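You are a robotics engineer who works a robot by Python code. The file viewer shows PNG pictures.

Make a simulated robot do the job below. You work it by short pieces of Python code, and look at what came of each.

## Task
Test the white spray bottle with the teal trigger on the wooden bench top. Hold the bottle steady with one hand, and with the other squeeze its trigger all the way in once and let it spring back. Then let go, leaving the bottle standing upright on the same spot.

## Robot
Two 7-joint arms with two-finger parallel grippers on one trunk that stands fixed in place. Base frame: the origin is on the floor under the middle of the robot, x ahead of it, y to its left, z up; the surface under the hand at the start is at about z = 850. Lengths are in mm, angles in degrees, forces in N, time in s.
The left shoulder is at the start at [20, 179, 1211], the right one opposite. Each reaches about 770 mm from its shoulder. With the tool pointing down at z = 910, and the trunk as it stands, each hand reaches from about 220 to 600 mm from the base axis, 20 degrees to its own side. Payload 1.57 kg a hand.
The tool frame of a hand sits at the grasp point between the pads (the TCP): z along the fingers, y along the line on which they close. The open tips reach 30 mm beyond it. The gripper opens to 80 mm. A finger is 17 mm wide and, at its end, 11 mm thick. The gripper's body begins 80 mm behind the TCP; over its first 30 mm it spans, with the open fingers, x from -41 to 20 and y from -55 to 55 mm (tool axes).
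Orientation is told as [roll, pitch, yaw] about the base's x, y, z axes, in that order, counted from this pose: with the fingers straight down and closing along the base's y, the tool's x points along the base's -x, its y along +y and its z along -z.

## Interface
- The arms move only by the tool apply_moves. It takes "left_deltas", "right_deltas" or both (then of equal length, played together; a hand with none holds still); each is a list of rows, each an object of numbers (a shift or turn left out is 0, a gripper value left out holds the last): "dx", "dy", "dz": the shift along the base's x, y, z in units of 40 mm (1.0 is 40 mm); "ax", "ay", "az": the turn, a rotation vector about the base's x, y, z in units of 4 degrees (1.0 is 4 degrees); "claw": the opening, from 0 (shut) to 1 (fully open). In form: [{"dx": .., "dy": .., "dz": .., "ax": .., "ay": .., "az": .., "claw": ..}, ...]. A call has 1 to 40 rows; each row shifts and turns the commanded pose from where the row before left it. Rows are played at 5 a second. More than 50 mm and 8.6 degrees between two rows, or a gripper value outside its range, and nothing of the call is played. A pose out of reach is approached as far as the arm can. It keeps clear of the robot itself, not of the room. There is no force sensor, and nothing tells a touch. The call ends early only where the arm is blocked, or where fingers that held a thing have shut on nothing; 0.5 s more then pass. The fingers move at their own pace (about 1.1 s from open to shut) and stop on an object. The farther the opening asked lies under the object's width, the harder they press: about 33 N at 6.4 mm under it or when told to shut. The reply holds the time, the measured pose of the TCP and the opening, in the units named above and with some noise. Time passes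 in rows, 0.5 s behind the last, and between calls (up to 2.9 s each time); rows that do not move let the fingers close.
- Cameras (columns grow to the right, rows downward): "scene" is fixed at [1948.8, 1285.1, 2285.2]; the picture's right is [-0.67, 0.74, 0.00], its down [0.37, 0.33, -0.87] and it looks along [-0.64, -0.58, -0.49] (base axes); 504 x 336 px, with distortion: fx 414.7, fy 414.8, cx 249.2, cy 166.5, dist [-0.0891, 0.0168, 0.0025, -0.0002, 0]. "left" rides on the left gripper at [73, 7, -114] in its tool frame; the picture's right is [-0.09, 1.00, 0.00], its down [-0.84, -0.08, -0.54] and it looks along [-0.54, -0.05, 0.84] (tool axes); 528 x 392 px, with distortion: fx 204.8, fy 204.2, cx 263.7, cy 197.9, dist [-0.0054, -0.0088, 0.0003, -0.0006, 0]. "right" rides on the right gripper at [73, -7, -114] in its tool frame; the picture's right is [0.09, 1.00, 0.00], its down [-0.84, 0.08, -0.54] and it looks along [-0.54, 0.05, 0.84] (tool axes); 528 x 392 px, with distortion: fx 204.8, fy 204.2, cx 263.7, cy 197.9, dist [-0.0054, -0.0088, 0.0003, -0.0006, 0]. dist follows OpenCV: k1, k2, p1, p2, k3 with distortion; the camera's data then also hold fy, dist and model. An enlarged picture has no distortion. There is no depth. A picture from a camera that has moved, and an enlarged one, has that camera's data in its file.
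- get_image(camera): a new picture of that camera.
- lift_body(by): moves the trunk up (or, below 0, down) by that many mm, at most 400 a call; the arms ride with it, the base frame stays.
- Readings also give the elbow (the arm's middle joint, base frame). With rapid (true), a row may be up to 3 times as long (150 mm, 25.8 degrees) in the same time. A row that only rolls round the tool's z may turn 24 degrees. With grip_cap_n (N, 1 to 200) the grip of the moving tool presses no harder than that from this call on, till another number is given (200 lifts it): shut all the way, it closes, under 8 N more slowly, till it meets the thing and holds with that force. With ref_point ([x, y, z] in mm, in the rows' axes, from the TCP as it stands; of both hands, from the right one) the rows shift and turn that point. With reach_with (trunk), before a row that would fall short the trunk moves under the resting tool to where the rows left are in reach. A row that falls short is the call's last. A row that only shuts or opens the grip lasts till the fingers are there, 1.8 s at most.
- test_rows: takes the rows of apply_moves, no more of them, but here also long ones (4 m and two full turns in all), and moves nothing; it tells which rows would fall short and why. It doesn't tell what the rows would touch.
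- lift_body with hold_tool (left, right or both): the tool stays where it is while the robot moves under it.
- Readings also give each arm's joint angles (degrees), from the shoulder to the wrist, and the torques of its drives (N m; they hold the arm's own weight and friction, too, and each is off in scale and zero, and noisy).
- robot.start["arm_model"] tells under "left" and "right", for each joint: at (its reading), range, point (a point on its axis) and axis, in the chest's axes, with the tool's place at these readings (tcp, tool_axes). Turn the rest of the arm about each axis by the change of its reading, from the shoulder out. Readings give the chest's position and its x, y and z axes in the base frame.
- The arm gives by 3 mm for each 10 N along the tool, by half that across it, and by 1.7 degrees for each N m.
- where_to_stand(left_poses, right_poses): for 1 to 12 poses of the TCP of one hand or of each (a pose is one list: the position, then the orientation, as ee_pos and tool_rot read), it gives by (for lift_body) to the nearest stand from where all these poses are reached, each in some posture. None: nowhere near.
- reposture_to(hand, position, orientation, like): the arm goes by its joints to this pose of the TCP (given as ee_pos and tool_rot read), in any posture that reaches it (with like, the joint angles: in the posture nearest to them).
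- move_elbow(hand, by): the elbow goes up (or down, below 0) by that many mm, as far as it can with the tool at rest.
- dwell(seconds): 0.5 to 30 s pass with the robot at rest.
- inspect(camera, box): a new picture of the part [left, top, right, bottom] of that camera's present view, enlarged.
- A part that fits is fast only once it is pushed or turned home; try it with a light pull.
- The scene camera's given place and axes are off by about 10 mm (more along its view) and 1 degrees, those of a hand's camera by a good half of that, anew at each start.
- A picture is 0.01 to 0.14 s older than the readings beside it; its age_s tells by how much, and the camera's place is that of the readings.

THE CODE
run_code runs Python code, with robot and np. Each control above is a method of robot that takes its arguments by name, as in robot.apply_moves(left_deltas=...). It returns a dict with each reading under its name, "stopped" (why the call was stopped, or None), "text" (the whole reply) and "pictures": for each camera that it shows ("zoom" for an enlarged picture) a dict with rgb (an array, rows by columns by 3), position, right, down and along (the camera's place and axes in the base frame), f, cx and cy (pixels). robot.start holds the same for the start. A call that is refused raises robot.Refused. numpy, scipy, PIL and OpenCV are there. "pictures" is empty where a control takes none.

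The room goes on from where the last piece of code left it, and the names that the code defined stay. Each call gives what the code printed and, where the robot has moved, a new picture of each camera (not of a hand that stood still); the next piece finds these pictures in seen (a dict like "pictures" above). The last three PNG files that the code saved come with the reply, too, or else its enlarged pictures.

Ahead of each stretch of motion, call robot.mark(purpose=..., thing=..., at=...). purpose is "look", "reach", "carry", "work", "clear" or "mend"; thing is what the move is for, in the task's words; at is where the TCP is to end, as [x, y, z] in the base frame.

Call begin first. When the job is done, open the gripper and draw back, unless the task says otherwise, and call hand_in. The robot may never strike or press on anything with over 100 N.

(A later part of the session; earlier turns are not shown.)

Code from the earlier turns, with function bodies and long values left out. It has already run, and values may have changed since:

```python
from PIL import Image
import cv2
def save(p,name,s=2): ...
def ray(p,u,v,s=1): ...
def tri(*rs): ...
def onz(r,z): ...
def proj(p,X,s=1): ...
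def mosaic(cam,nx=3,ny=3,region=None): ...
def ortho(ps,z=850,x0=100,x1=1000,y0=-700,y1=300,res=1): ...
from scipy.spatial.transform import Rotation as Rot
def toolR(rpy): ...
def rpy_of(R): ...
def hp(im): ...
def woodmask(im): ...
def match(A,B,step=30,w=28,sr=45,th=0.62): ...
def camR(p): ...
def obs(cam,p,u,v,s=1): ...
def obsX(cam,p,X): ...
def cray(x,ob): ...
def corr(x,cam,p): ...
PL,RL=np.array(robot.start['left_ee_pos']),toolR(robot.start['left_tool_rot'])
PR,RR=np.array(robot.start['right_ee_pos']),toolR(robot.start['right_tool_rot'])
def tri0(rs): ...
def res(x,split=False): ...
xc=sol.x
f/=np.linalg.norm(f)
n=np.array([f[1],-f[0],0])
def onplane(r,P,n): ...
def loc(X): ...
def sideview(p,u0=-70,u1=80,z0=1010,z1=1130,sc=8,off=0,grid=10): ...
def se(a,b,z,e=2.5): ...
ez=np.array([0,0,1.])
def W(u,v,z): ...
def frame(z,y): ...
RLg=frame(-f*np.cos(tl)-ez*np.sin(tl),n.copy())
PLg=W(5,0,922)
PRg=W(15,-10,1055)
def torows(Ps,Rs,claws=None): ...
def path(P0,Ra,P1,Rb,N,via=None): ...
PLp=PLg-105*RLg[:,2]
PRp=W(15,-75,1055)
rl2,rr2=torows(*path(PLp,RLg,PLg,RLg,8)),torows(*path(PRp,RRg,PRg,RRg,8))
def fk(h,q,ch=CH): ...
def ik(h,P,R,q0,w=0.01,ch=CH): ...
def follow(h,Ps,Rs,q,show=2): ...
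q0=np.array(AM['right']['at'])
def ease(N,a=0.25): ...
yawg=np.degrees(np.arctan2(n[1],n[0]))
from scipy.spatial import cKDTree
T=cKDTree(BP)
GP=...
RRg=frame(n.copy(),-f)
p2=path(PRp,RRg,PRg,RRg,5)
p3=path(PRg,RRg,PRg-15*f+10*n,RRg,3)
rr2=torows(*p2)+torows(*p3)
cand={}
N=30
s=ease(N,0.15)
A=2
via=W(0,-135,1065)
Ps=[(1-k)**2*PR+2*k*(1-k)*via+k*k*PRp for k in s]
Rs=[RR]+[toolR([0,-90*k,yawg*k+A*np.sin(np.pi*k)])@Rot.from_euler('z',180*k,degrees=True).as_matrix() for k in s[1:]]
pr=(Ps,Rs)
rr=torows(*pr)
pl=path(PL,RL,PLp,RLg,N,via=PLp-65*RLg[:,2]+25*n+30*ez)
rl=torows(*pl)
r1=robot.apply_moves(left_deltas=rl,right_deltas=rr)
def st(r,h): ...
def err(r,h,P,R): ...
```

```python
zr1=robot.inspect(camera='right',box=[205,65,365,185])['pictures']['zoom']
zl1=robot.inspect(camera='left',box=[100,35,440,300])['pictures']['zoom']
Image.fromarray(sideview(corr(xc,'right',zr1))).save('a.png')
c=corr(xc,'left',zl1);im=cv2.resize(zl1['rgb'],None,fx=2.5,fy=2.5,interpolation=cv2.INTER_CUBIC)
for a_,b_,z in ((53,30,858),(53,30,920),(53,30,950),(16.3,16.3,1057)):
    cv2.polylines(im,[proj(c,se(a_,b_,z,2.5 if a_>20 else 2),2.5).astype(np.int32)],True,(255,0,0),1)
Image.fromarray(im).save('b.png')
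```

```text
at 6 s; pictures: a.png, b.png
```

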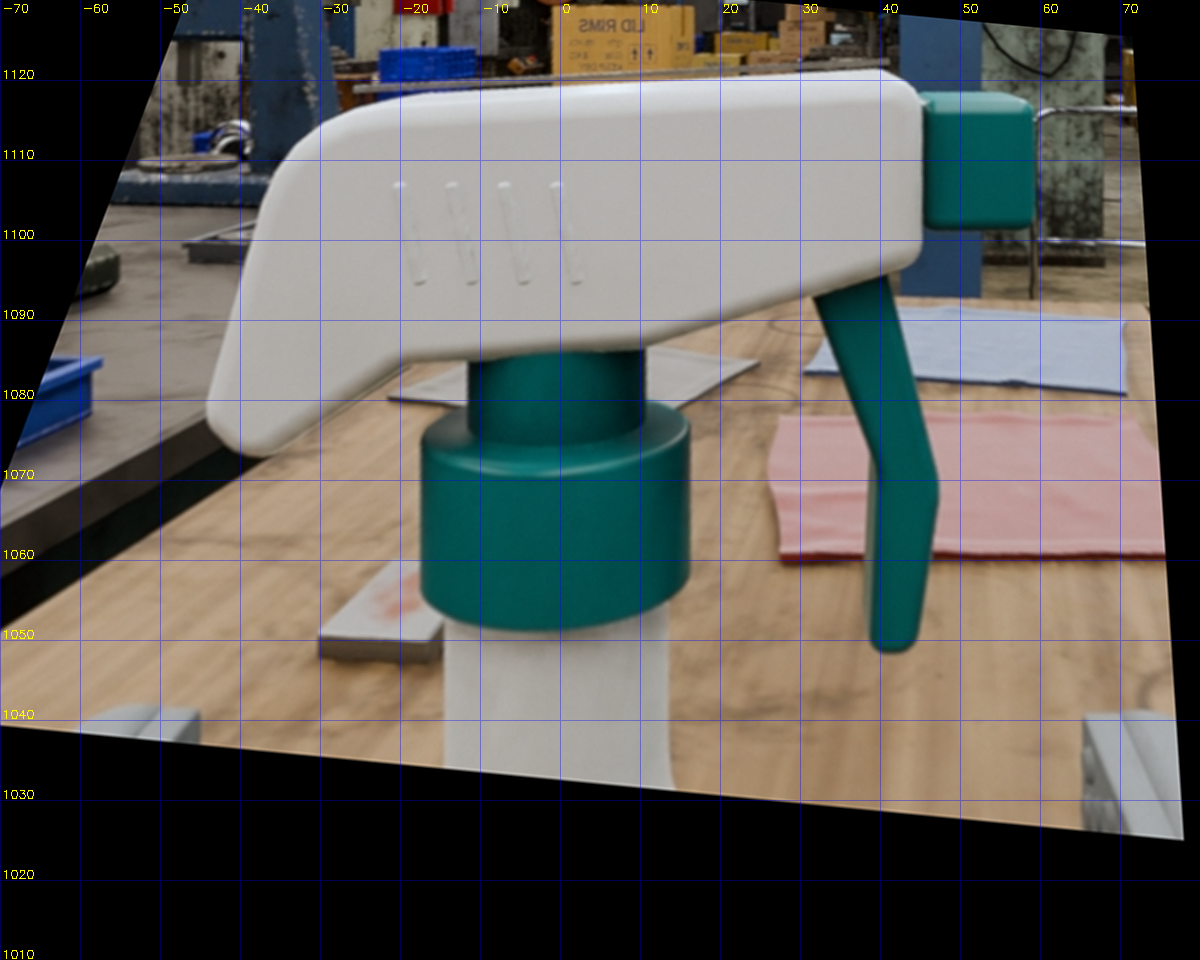

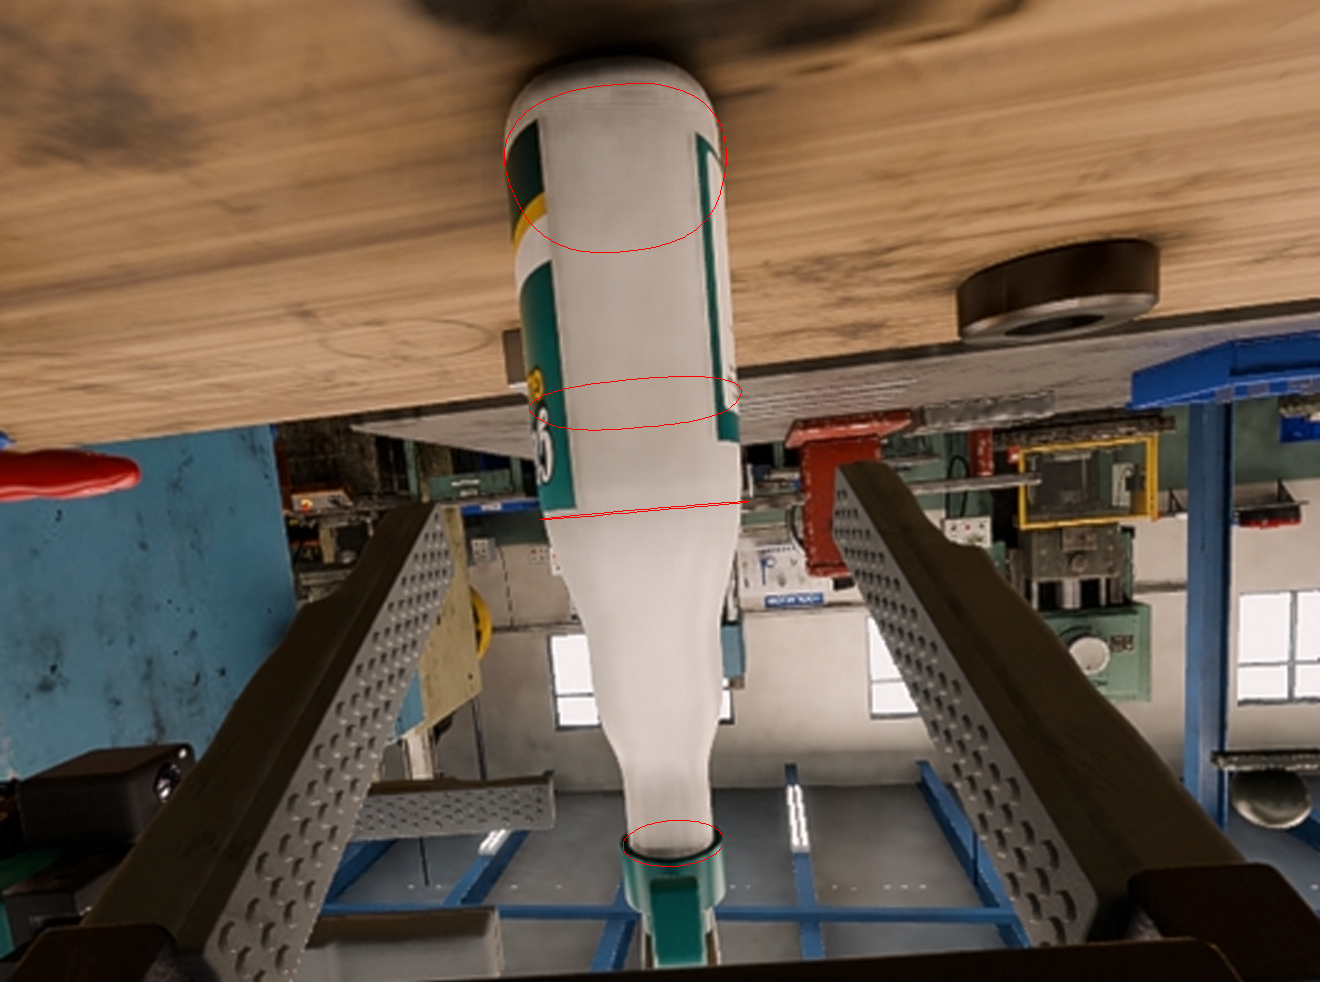

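```python
robot.mark(purpose='reach',thing='white spray bottle',at=[float(v) for v in PLg])
rows=torows(*path(PLp,RLg,PLg,RLg,7))+[{'claw':0.0}]
r2=robot.apply_moves(left_deltas=rows,grip_cap_n=20)
print(r2['text']);err(r2,'left',PLg,RLg);err(r2,'right',PRp,RRg)
zr2=robot.inspect(camera='right',box=[205,65,365,185])['pictures']['zoom']
Image.fromarray(sideview(corr(xc,'right',zr2))).save('a.png')
save(robot.inspect(camera='scene',box=[200,140,304,215])['pictures']['zoom'],'b.png')
```

```text
time: 9.5
left_ee_pos: [430.4, -201.5, 921.6]
left_tool_rot: [0.0, -65.4, -52.1]
left_gripper_width: 56.3
left_joint angles: [63.2, 11.4, -99.1, 94.1, -1.4, -36.2, 75.0]
left_joint torques: [11.34, -1.97, 7.17, 1.98, -0.87, -0.05, -0.08]
left_elbow: [280.7, 208.5, 1072.7]
right_ee_pos: [365.1, -238.1, 1054.6]
right_tool_rot: [109.2, 89.9, -32.7]
right_gripper_width: 80.0
right_joint angles: [52.2, 97.8, -92.9, 126.5, -116.7, -34.7, 3.1]
right_joint torques: [3.65, 5.68, 5.0, 1.56, 0.01, -0.88, -0.04]
right_elbow: [10.0, -473.1, 1213.8]
left joints allow a turn about the tool's z of: [320.0, -160.0]
trunk travel left (down, up): [-264.0, 306.0]
chest position: [-0.8, 0.5, 1210.1]
chest axes: [[1.0, 0.0, 0.0001], [0.0, 1.0, 0.0001], [-0.0001, -0.0001, 1.0]]
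left [  3.1  -1.5 921.6] aim [  5.  -0. 922.] [-0.32 -0.25  0.02] 56.3
right [  14.3  -75.5 1054.6] aim [  15.  -75. 1055.] [-0.05 -0.08  0.22] 80.0
at 10 s; pictures: scene, right, left, a.png, b.png
```

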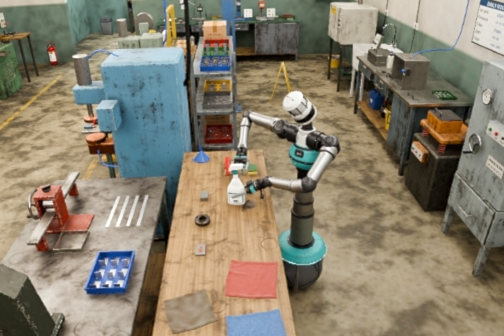

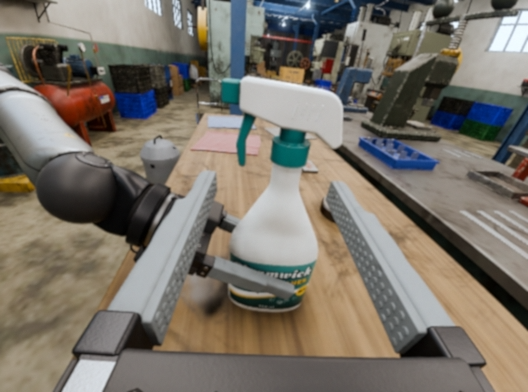

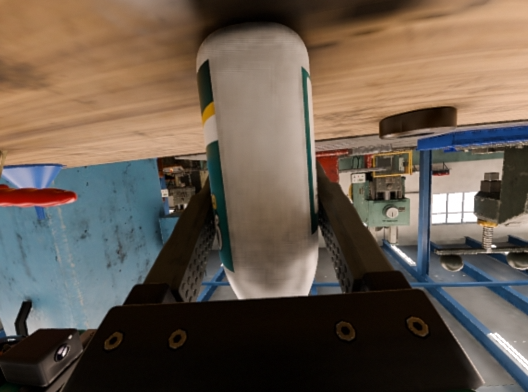

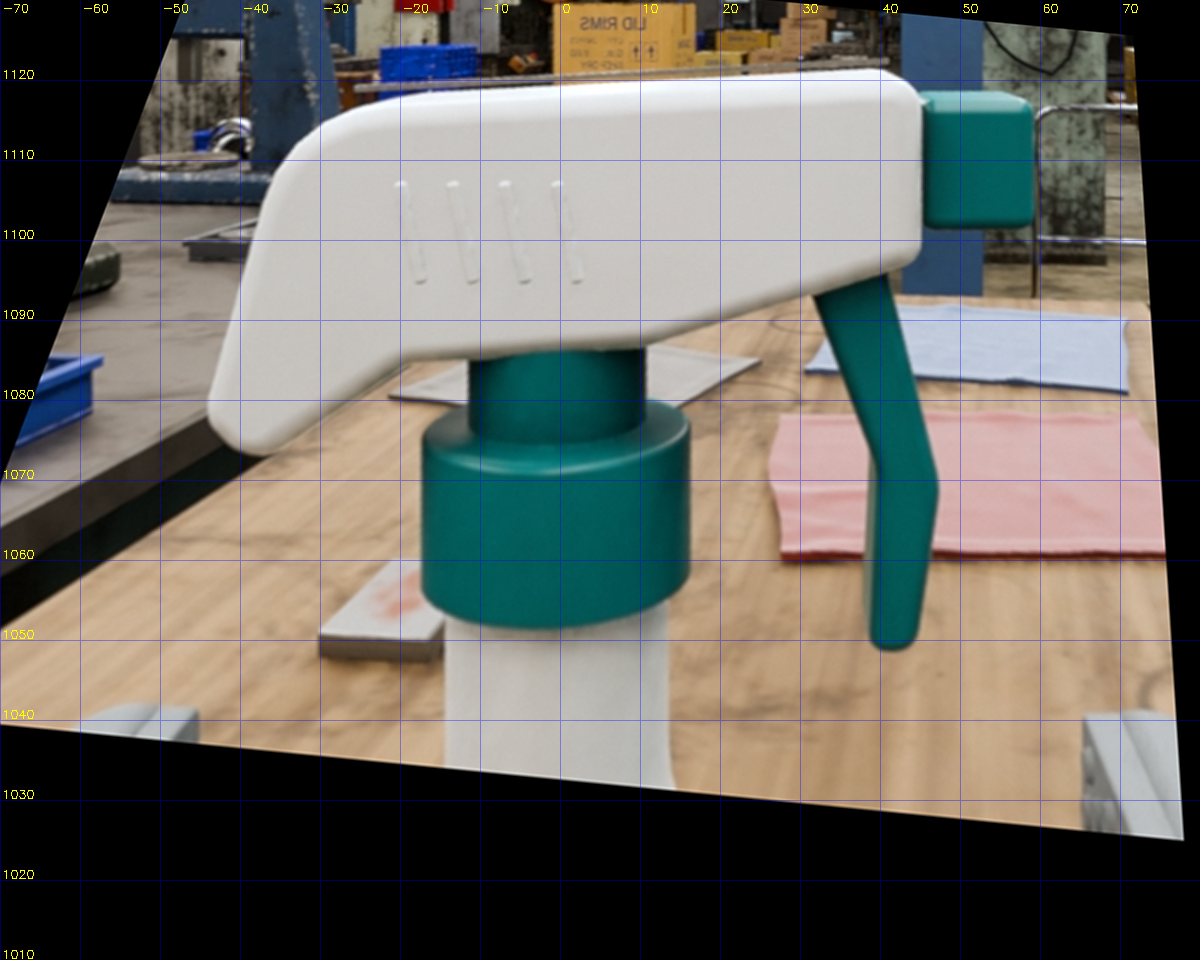

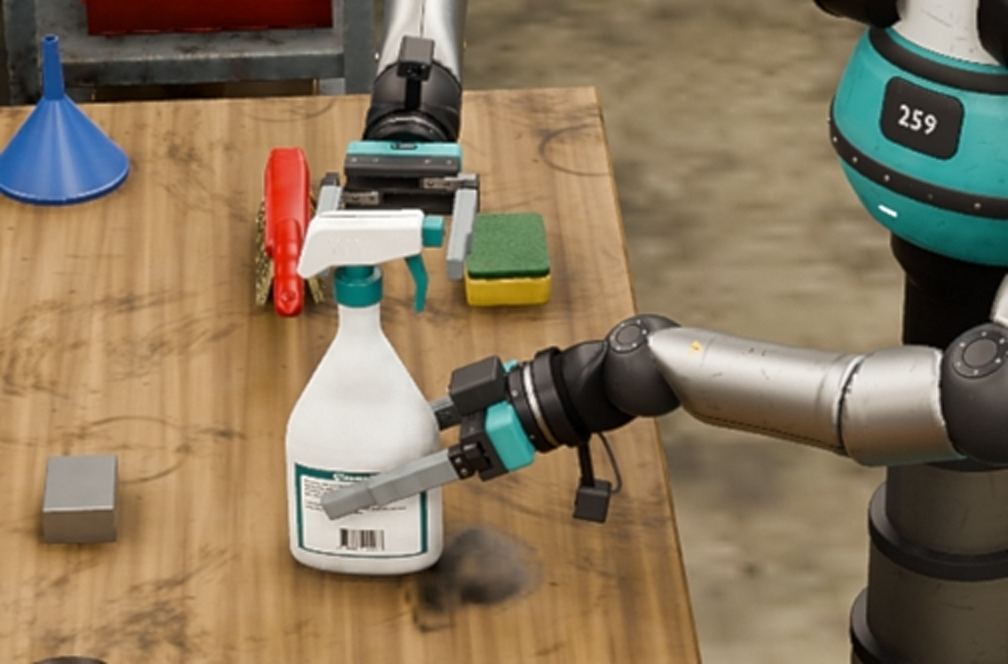

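```python
PRg=W(15,-8,1055)
robot.mark(purpose='reach',thing='teal trigger',at=[float(v) for v in PRg])
Ps,Rs=path(PRp,RRg,PRg,RRg,6)
rows=torows(Ps,Rs,[1,1,1,1,1,74/80,68/80])
r3=robot.apply_moves(right_deltas=rows)
print(r3['text']);err(r3,'left',PLg,RLg);err(r3,'right',PRg,RRg)
def look():
    a=robot.inspect(camera='right',box=[175,60,405,235])['pictures']['zoom']
    b=robot.inspect(camera='scene',box=[220,152,256,182])['pictures']['zoom']
    A,B=sideview(corr(xc,'right',a)),sideview(corr(xc,'scene',b))
    Image.fromarray(A).save('a.png');Image.fromarray(B).save('b.png');return a,b
v3=look()
```

```text
time: 11.2
left_ee_pos: [430.5, -201.3, 921.7]
left_tool_rot: [-0.1, -65.4, -52.1]
left_gripper_width: 56.3
left_joint angles: [63.2, 11.4, -99.1, 94.1, -1.4, -36.1, 75.0]
left_joint torques: [11.75, -2.31, 7.14, 1.75, -0.78, -0.31, -0.16]
left_elbow: [276.8, 209.5, 1075.3]
right_ee_pos: [416.9, -195.8, 1053.6]
right_tool_rot: [136.4, 89.8, -5.9]
right_gripper_width: 68.0
right_joint angles: [55.0, 85.6, -89.1, 123.5, -100.7, -27.0, -10.9]
right_joint torques: [5.59, 4.86, 5.34, 1.59, -0.08, -0.88, -0.02]
right_elbow: [62.3, -467.7, 1181.9]
right joints allow a turn about the tool's z of: [180.0, -160.0]
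trunk travel left (down, up): [-264.0, 306.0]
chest position: [-0.8, 0.5, 1210.1]
chest axes: [[1.0, 0.0, 0.0002], [0.0, 1.0, 0.0002], [-0.0002, -0.0002, 1.0]]
left [  3.2  -1.3 921.7] aim [  5.  -0. 922.] [-0.34 -0.21 -0.07] 56.3
right [  15.8   -8.7 1053.6] aim [  15.   -8. 1055.] [-0.02 -0.2  -0.18] 68.0
at 11 s; pictures: scene, right, a.png, b.png
```

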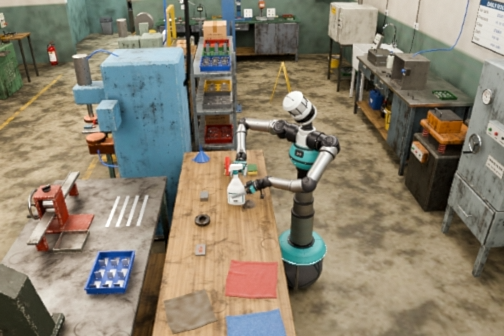

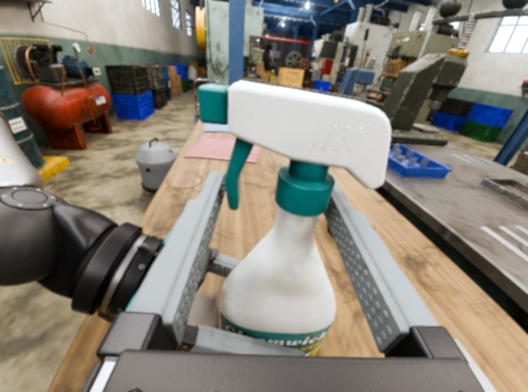

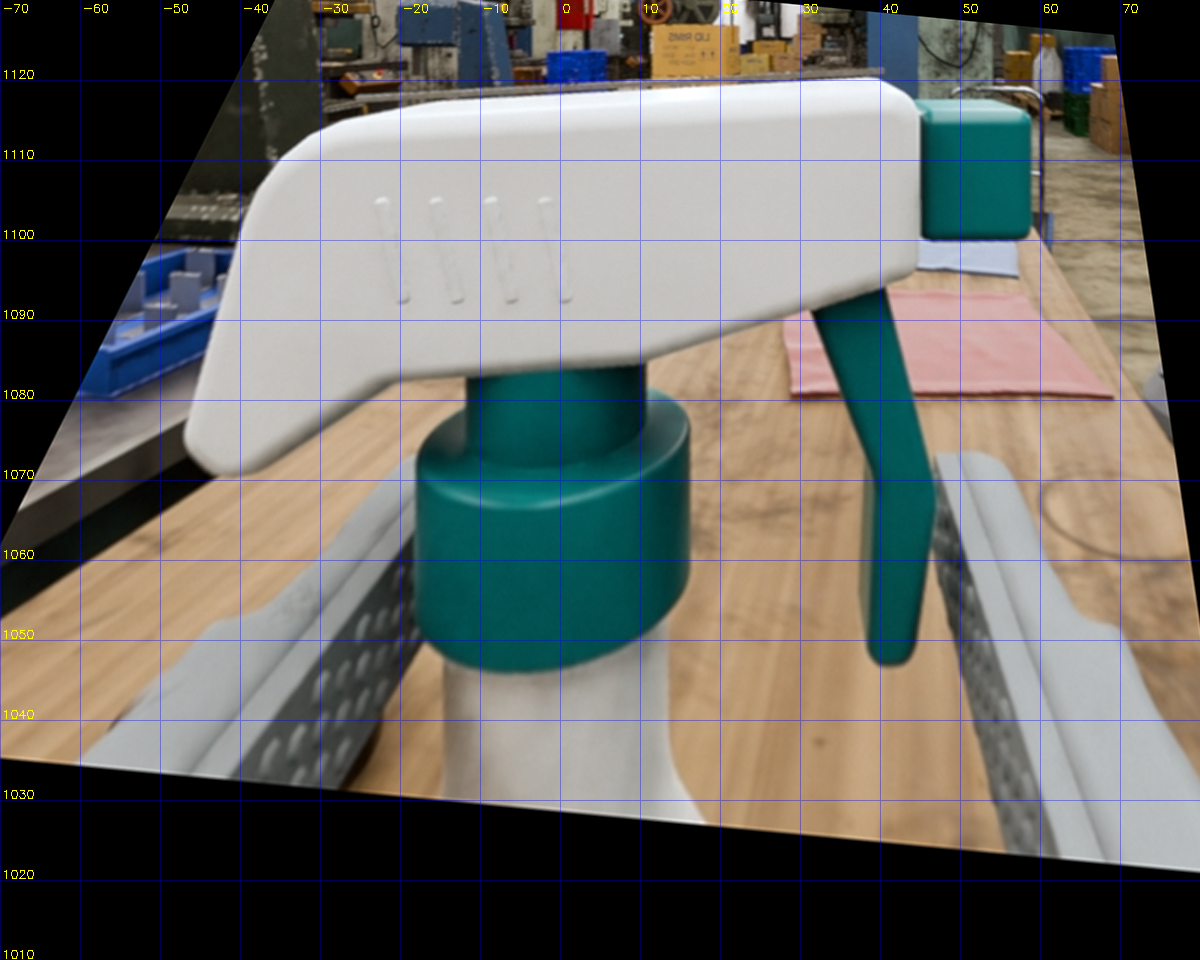

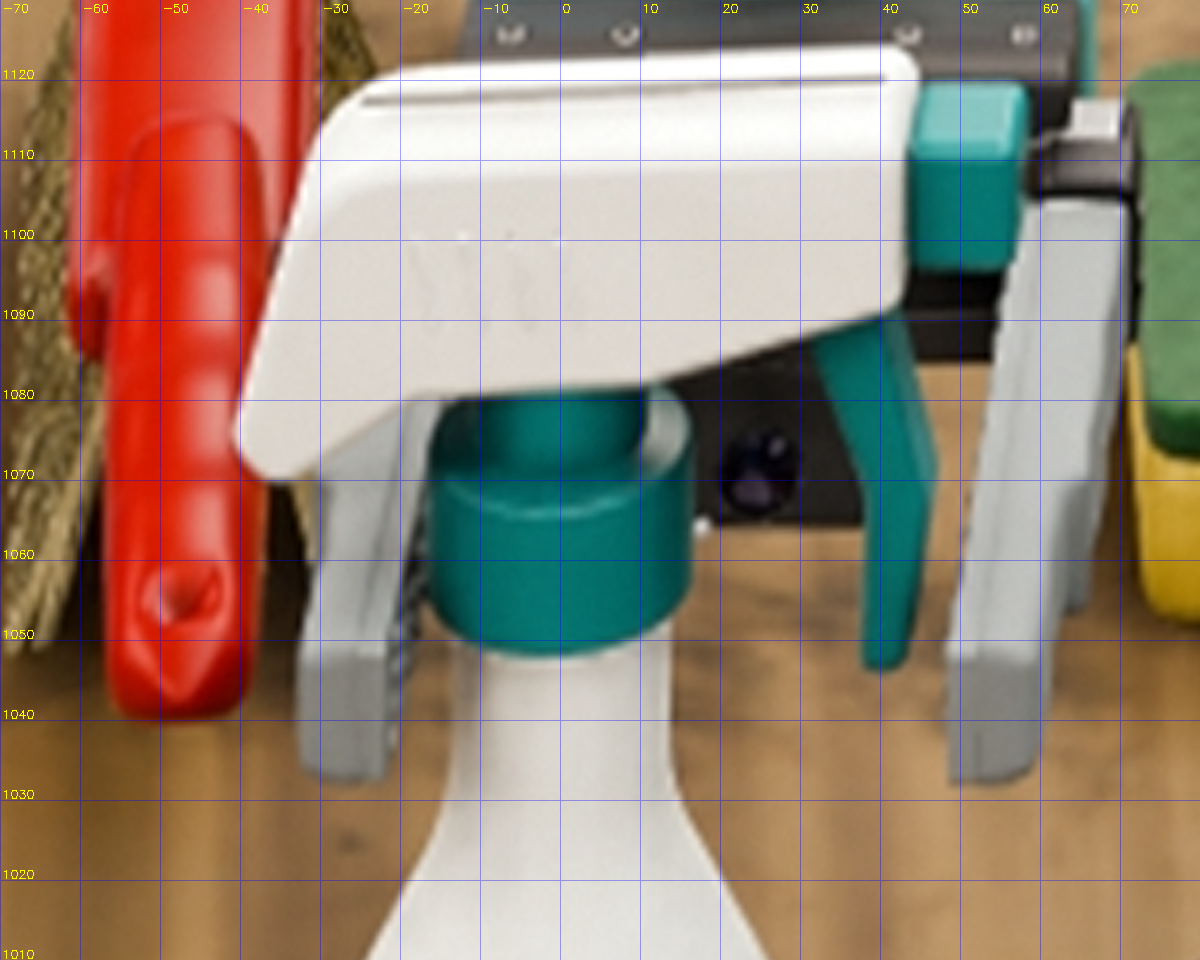

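```python
def shiftrows(sh,ws): return [dict(dx=float(d*f[0]/40),dy=float(d*f[1]/40),claw=w/80) for d,w in zip(sh,ws)]
sh=[-0.3,-1.0,-1.6,-1.8,-1.8,-1.5]
PRc=PRg+sum(sh)*f
robot.mark(purpose='work',thing='teal trigger',at=[float(v) for v in PRc])
r4=robot.apply_moves(right_deltas=shiftrows(sh,[64,60,56,52,48,44]))
print(r4['text']);err(r4,'left',PLg,RLg);err(r4,'right',PRc,RRg)
v4=look()
```

```text
time: 12.8
left_ee_pos: [430.5, -201.3, 923.1]
left_tool_rot: [-0.1, -65.2, -52.1]
left_gripper_width: 56.3
left_joint angles: [63.5, 11.3, -99.3, 94.1, -0.8, -36.2, 74.9]
left_joint torques: [11.29, -2.64, 6.45, 1.99, -0.56, -0.24, -0.17]
left_elbow: [277.9, 208.0, 1077.4]
right_ee_pos: [422.6, -203.1, 1053.0]
right_tool_rot: [105.2, 89.9, -37.2]
right_gripper_width: 49.4
right_joint angles: [55.4, 85.6, -88.8, 121.9, -103.3, -26.6, -7.4]
right_joint torques: [7.07, 5.28, 6.62, 1.83, -0.07, -1.37, 0.16]
right_elbow: [62.3, -467.7, 1181.9]
right joints allow a turn about the tool's z of: [180.0, -160.0]
trunk travel left (down, up): [-264.0, 306.0]
chest position: [-0.6, 0.6, 1210.1]
chest axes: [[1.0, 0.0, 0.0], [0.0, 1.0, 0.0001], [0.0, -0.0001, 1.0]]
left [  3.2  -1.3 923.1] aim [  5.  -0. 922.] [-0.18 -0.09 -0.07] 56.3
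right [   6.6   -8.7 1053. ] aim [   7.   -8. 1055.] [-0.06 -0.08 -0.28] 49.4
at 13 s; pictures: scene, right, a.png, b.png
```

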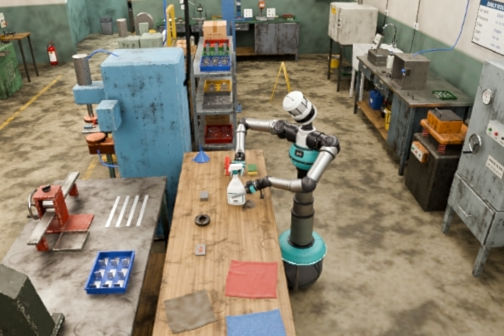

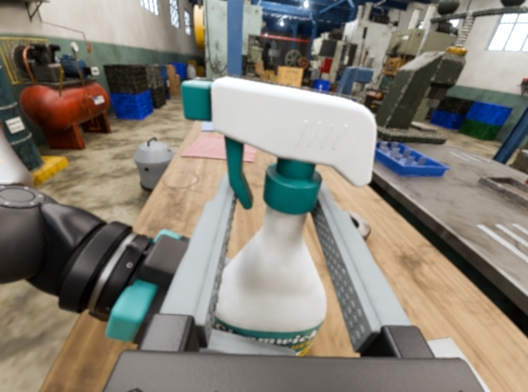

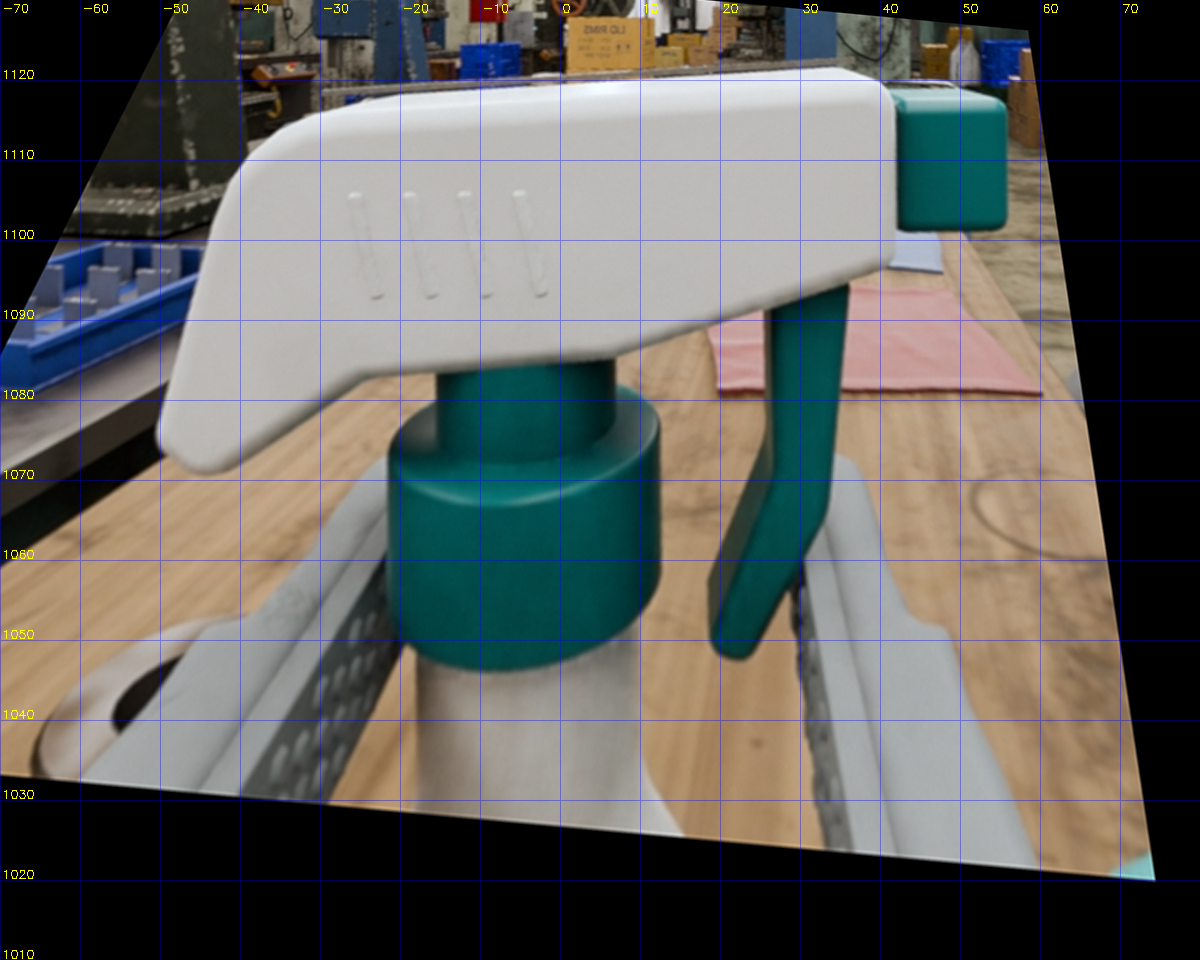

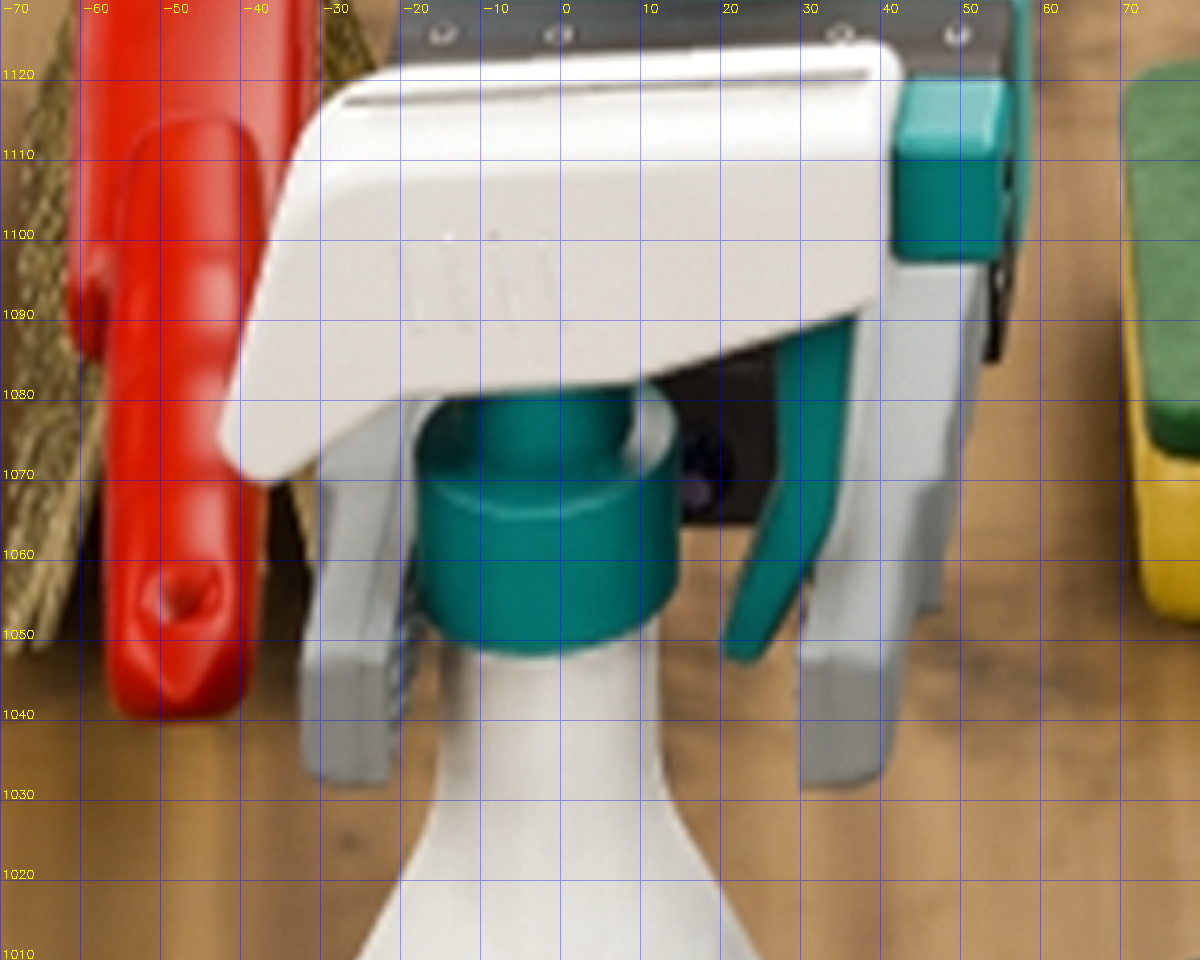

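```python
r5=robot.apply_moves(right_deltas=[{'claw':0.0}])
print(r5['text']);err(r5,'left',PLg,RLg);err(r5,'right',PRc,RRg)
v5=look()
def trigang(a):
    im=sideview(corr(xc,'right',a),grid=1000).astype(int)
    m=(im[...,1]-im[...,0]>30)&(im[...,2]-im[...,0]>30)&(im[...,0]<60)
    def edge(z0,z1,u0,u1):
        o=[]
        for r in range((1130-z1)*8,(1130-z0)*8):
            c=np.nonzero(m[r,(u0+70)*8:(u1+70)*8])[0]
            if len(c):o.append((1130-r/8,u0+c.max()/8))
        return np.array(o)
    e1,e2,c=edge(1074,1091,18,50),edge(1052,1062,18,50),edge(1062,1072,0,18)
    return [round(float(np.degrees(np.arctan(np.polyfit(e[:,0],e[:,1],1)[0]))),2) for e in(e1,e2)],round(e2[:,1].mean()-c[:,1].mean(),2)
for v in(v3,v4,v5):print(trigang(v[0]))
```

```text
time: 13.2
left_ee_pos: [430.5, -201.4, 923.1]
left_tool_rot: [0.1, -65.1, -52.2]
left_gripper_width: 56.3
left_joint angles: [63.6, 11.3, -99.3, 94.1, -0.7, -36.2, 74.8]
left_joint torques: [10.89, -2.75, 6.29, 2.47, -0.6, -0.13, -0.13]
left_elbow: [277.9, 208.0, 1077.4]
right_ee_pos: [422.7, -203.2, 1053.0]
right_tool_rot: [117.5, 89.9, -24.7]
right_gripper_width: 49.4
right_joint angles: [55.4, 85.6, -88.8, 121.9, -103.3, -26.6, -7.3]
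right_joint torques: [6.84, 5.45, 6.94, 1.84, 0.08, -1.57, 0.08]
right_elbow: [62.3, -467.7, 1181.9]
right joints allow a turn about the tool's z of: [180.0, -160.0]
trunk travel left (down, up): [-264.0, 306.0]
chest position: [-0.6, 0.6, 1210.1]
chest axes: [[1.0, 0.0, 0.0], [0.0, 1.0, 0.0001], [0.0, -0.0001, 1.0]]
left [  3.1  -1.4 923.1] aim [  5.  -0. 922.] [-0.05 -0.09  0.01] 56.3
right [   6.4   -8.6 1053. ] aim [   7.   -8. 1055.] [-0.04 -0.09 -0.08] 49.4
([-14.35, 10.24], np.float64(29.9))
([5.21, 31.52], np.float64(16.76))
([5.27, 31.25], np.float64(16.76))
at 13 s; pictures: scene, right, a.png, b.png
```

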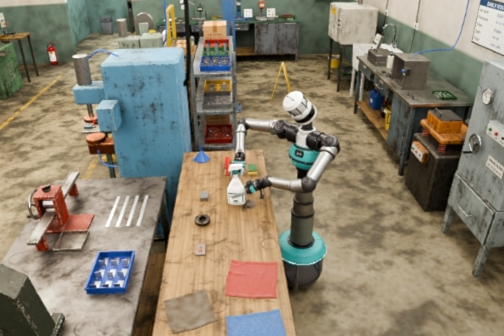

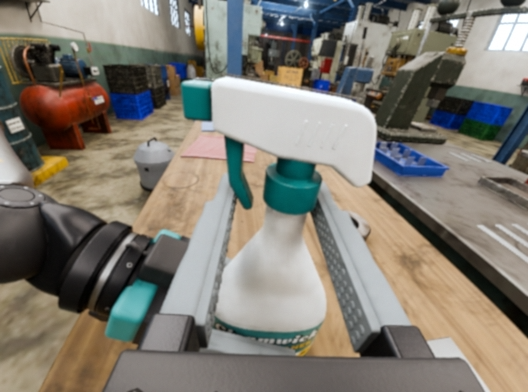

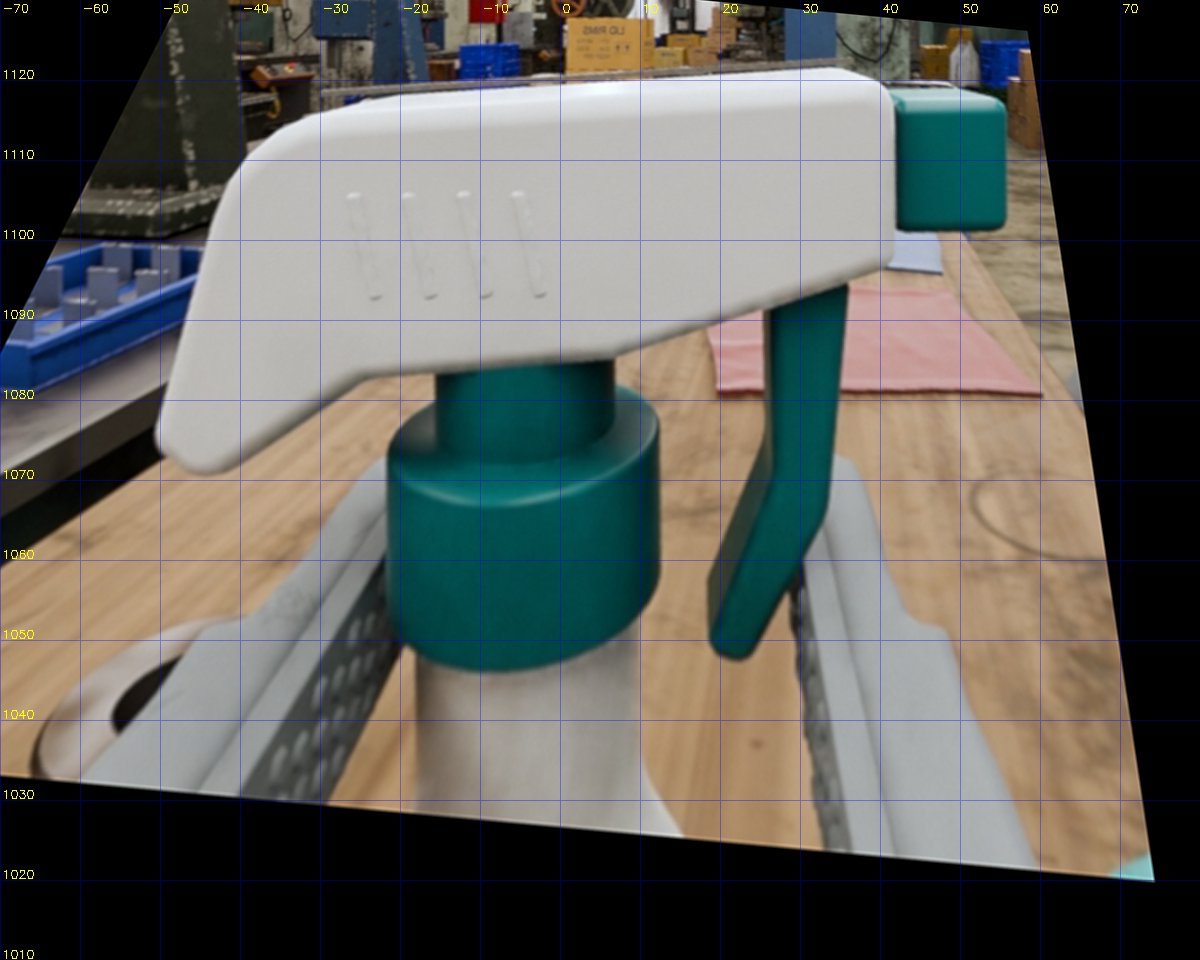

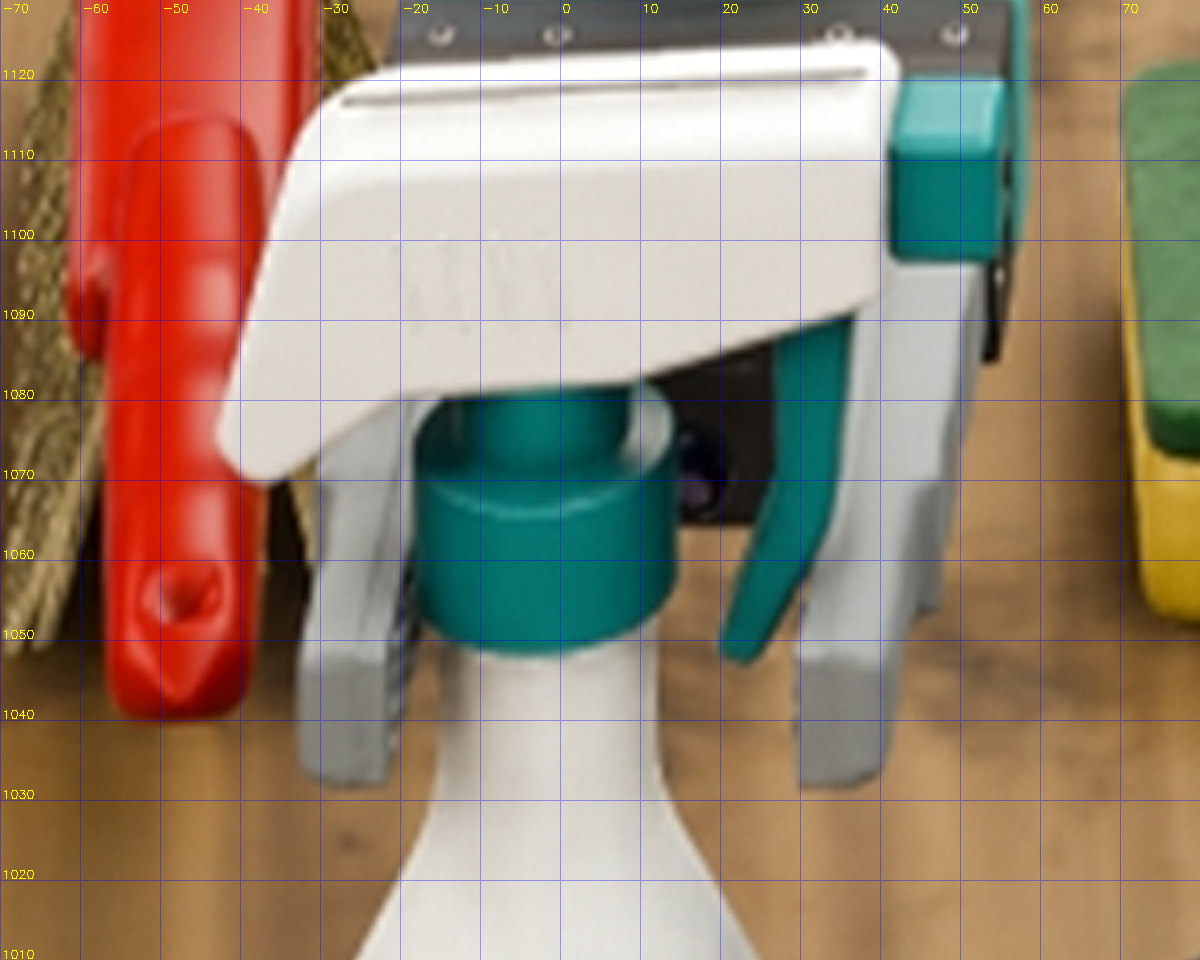

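```python
r6=robot.apply_moves(right_deltas=[{'claw':0.0}],grip_cap_n=200)
print(r6['time'],r6['stopped']);err(r6,'left',PLg,RLg);err(r6,'right',PRc,RRg)
a6=robot.inspect(camera='right',box=[175,60,405,235])['pictures']['zoom'];print(trigang(a6))
```

```text
13.5 None
left [  3.1  -1.4 923.1] aim [  5.  -0. 922.] [-0.05 -0.09  0.01] 56.3
right [   6.5   -8.7 1053. ] aim [   7.   -8. 1055.] [-0.04 -0.09 -0.18] 49.4
([5.21, 31.37], np.float64(16.76))
at 14 s; pictures: scene, right, 095_zoom.png
```

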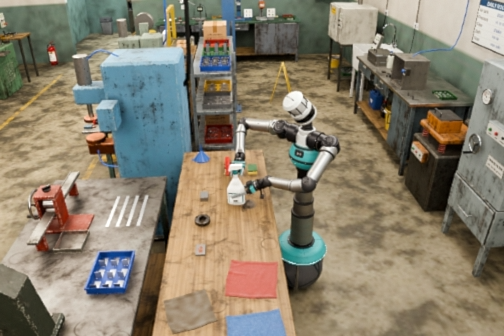

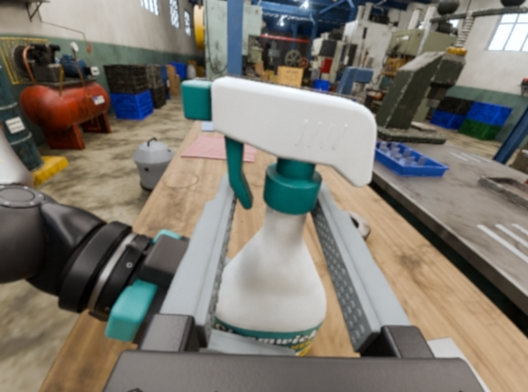

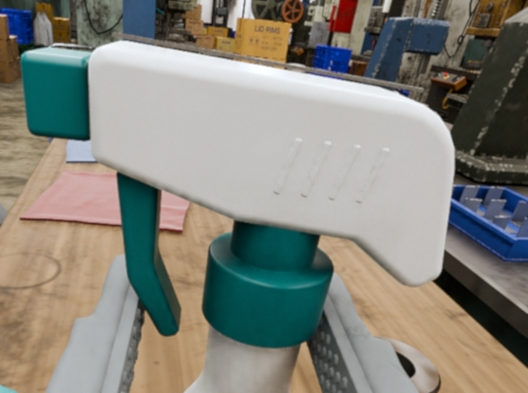

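```python
r7=robot.apply_moves(right_deltas=[{'claw':46.3/80}],grip_cap_n=20)
print(r7['time'],r7['stopped']);err(r7,'left',PLg,RLg);err(r7,'right',PRc,RRg)
a7=robot.inspect(camera='right',box=[175,60,405,235])['pictures']['zoom'];print(trigang(a7))
```

```text
14.8 None
left [  3.   -1.6 923.2] aim [  5.  -0. 922.] [ 0.1  -0.13 -0.02] 56.3
right [   6.2   -9.3 1052.7] aim [   7.   -8. 1055.] [-0.1   0.   -0.18] 49.5
([5.1, 31.1], np.float64(16.99))
at 15 s; pictures: scene, right, 098_zoom.png
```

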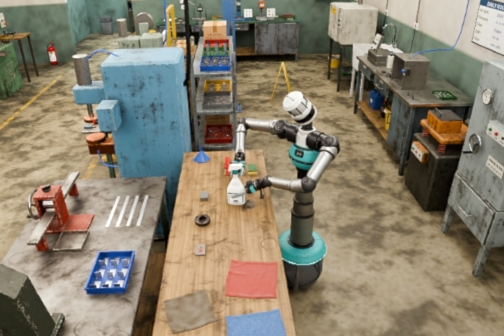

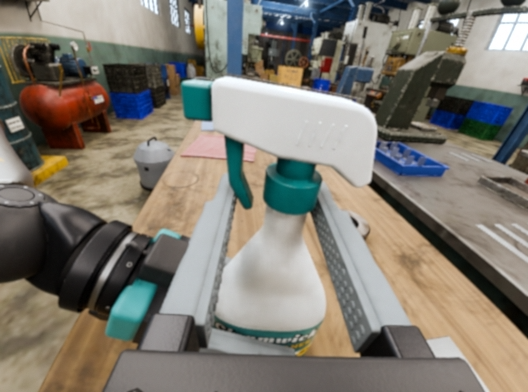

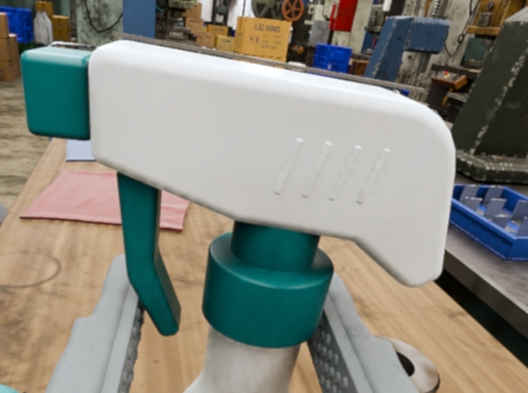

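```python
robot.mark(purpose='work',thing='teal trigger',at=[float(v) for v in PRg])
r8=robot.apply_moves(right_deltas=shiftrows([3,2.5,2,0.5,0],[52,57,63,71,80]))
print(r8['time'],r8['stopped']);err(r8,'left',PLg,RLg);err(r8,'right',PRg,RRg)
v8=look();print(trigang(v8[0]),trigang(v3[0]))
PRe=W(15,-100,1060);PLe=PLg-135*RLg[:,2]
rr=torows(*path(PRg,RRg,PRe,RRg,8))+[{'claw':1.0}]*3
rl=[{'claw':0.8},{'claw':1.0},{'claw':1.0}]+torows(*path(PLg,RLg,PLe,RLg,8))
print(robot.test_rows(left_deltas=rl,right_deltas=rr)['text'])
```

```text
16.7 None
left [  4.   -0.8 921.8] aim [  5.  -0. 922.] [-0.24 -0.18  0.02] 56.3
right [  14.4   -7.9 1054.6] aim [  15.   -8. 1055.] [-0.07 -0.19  0.22] 79.9
([-14.54, 9.69], np.float64(30.38)) ([-14.35, 10.24], np.float64(29.9))
every row is in reach
at 17 s; pictures: scene, right, a.png, b.png
```

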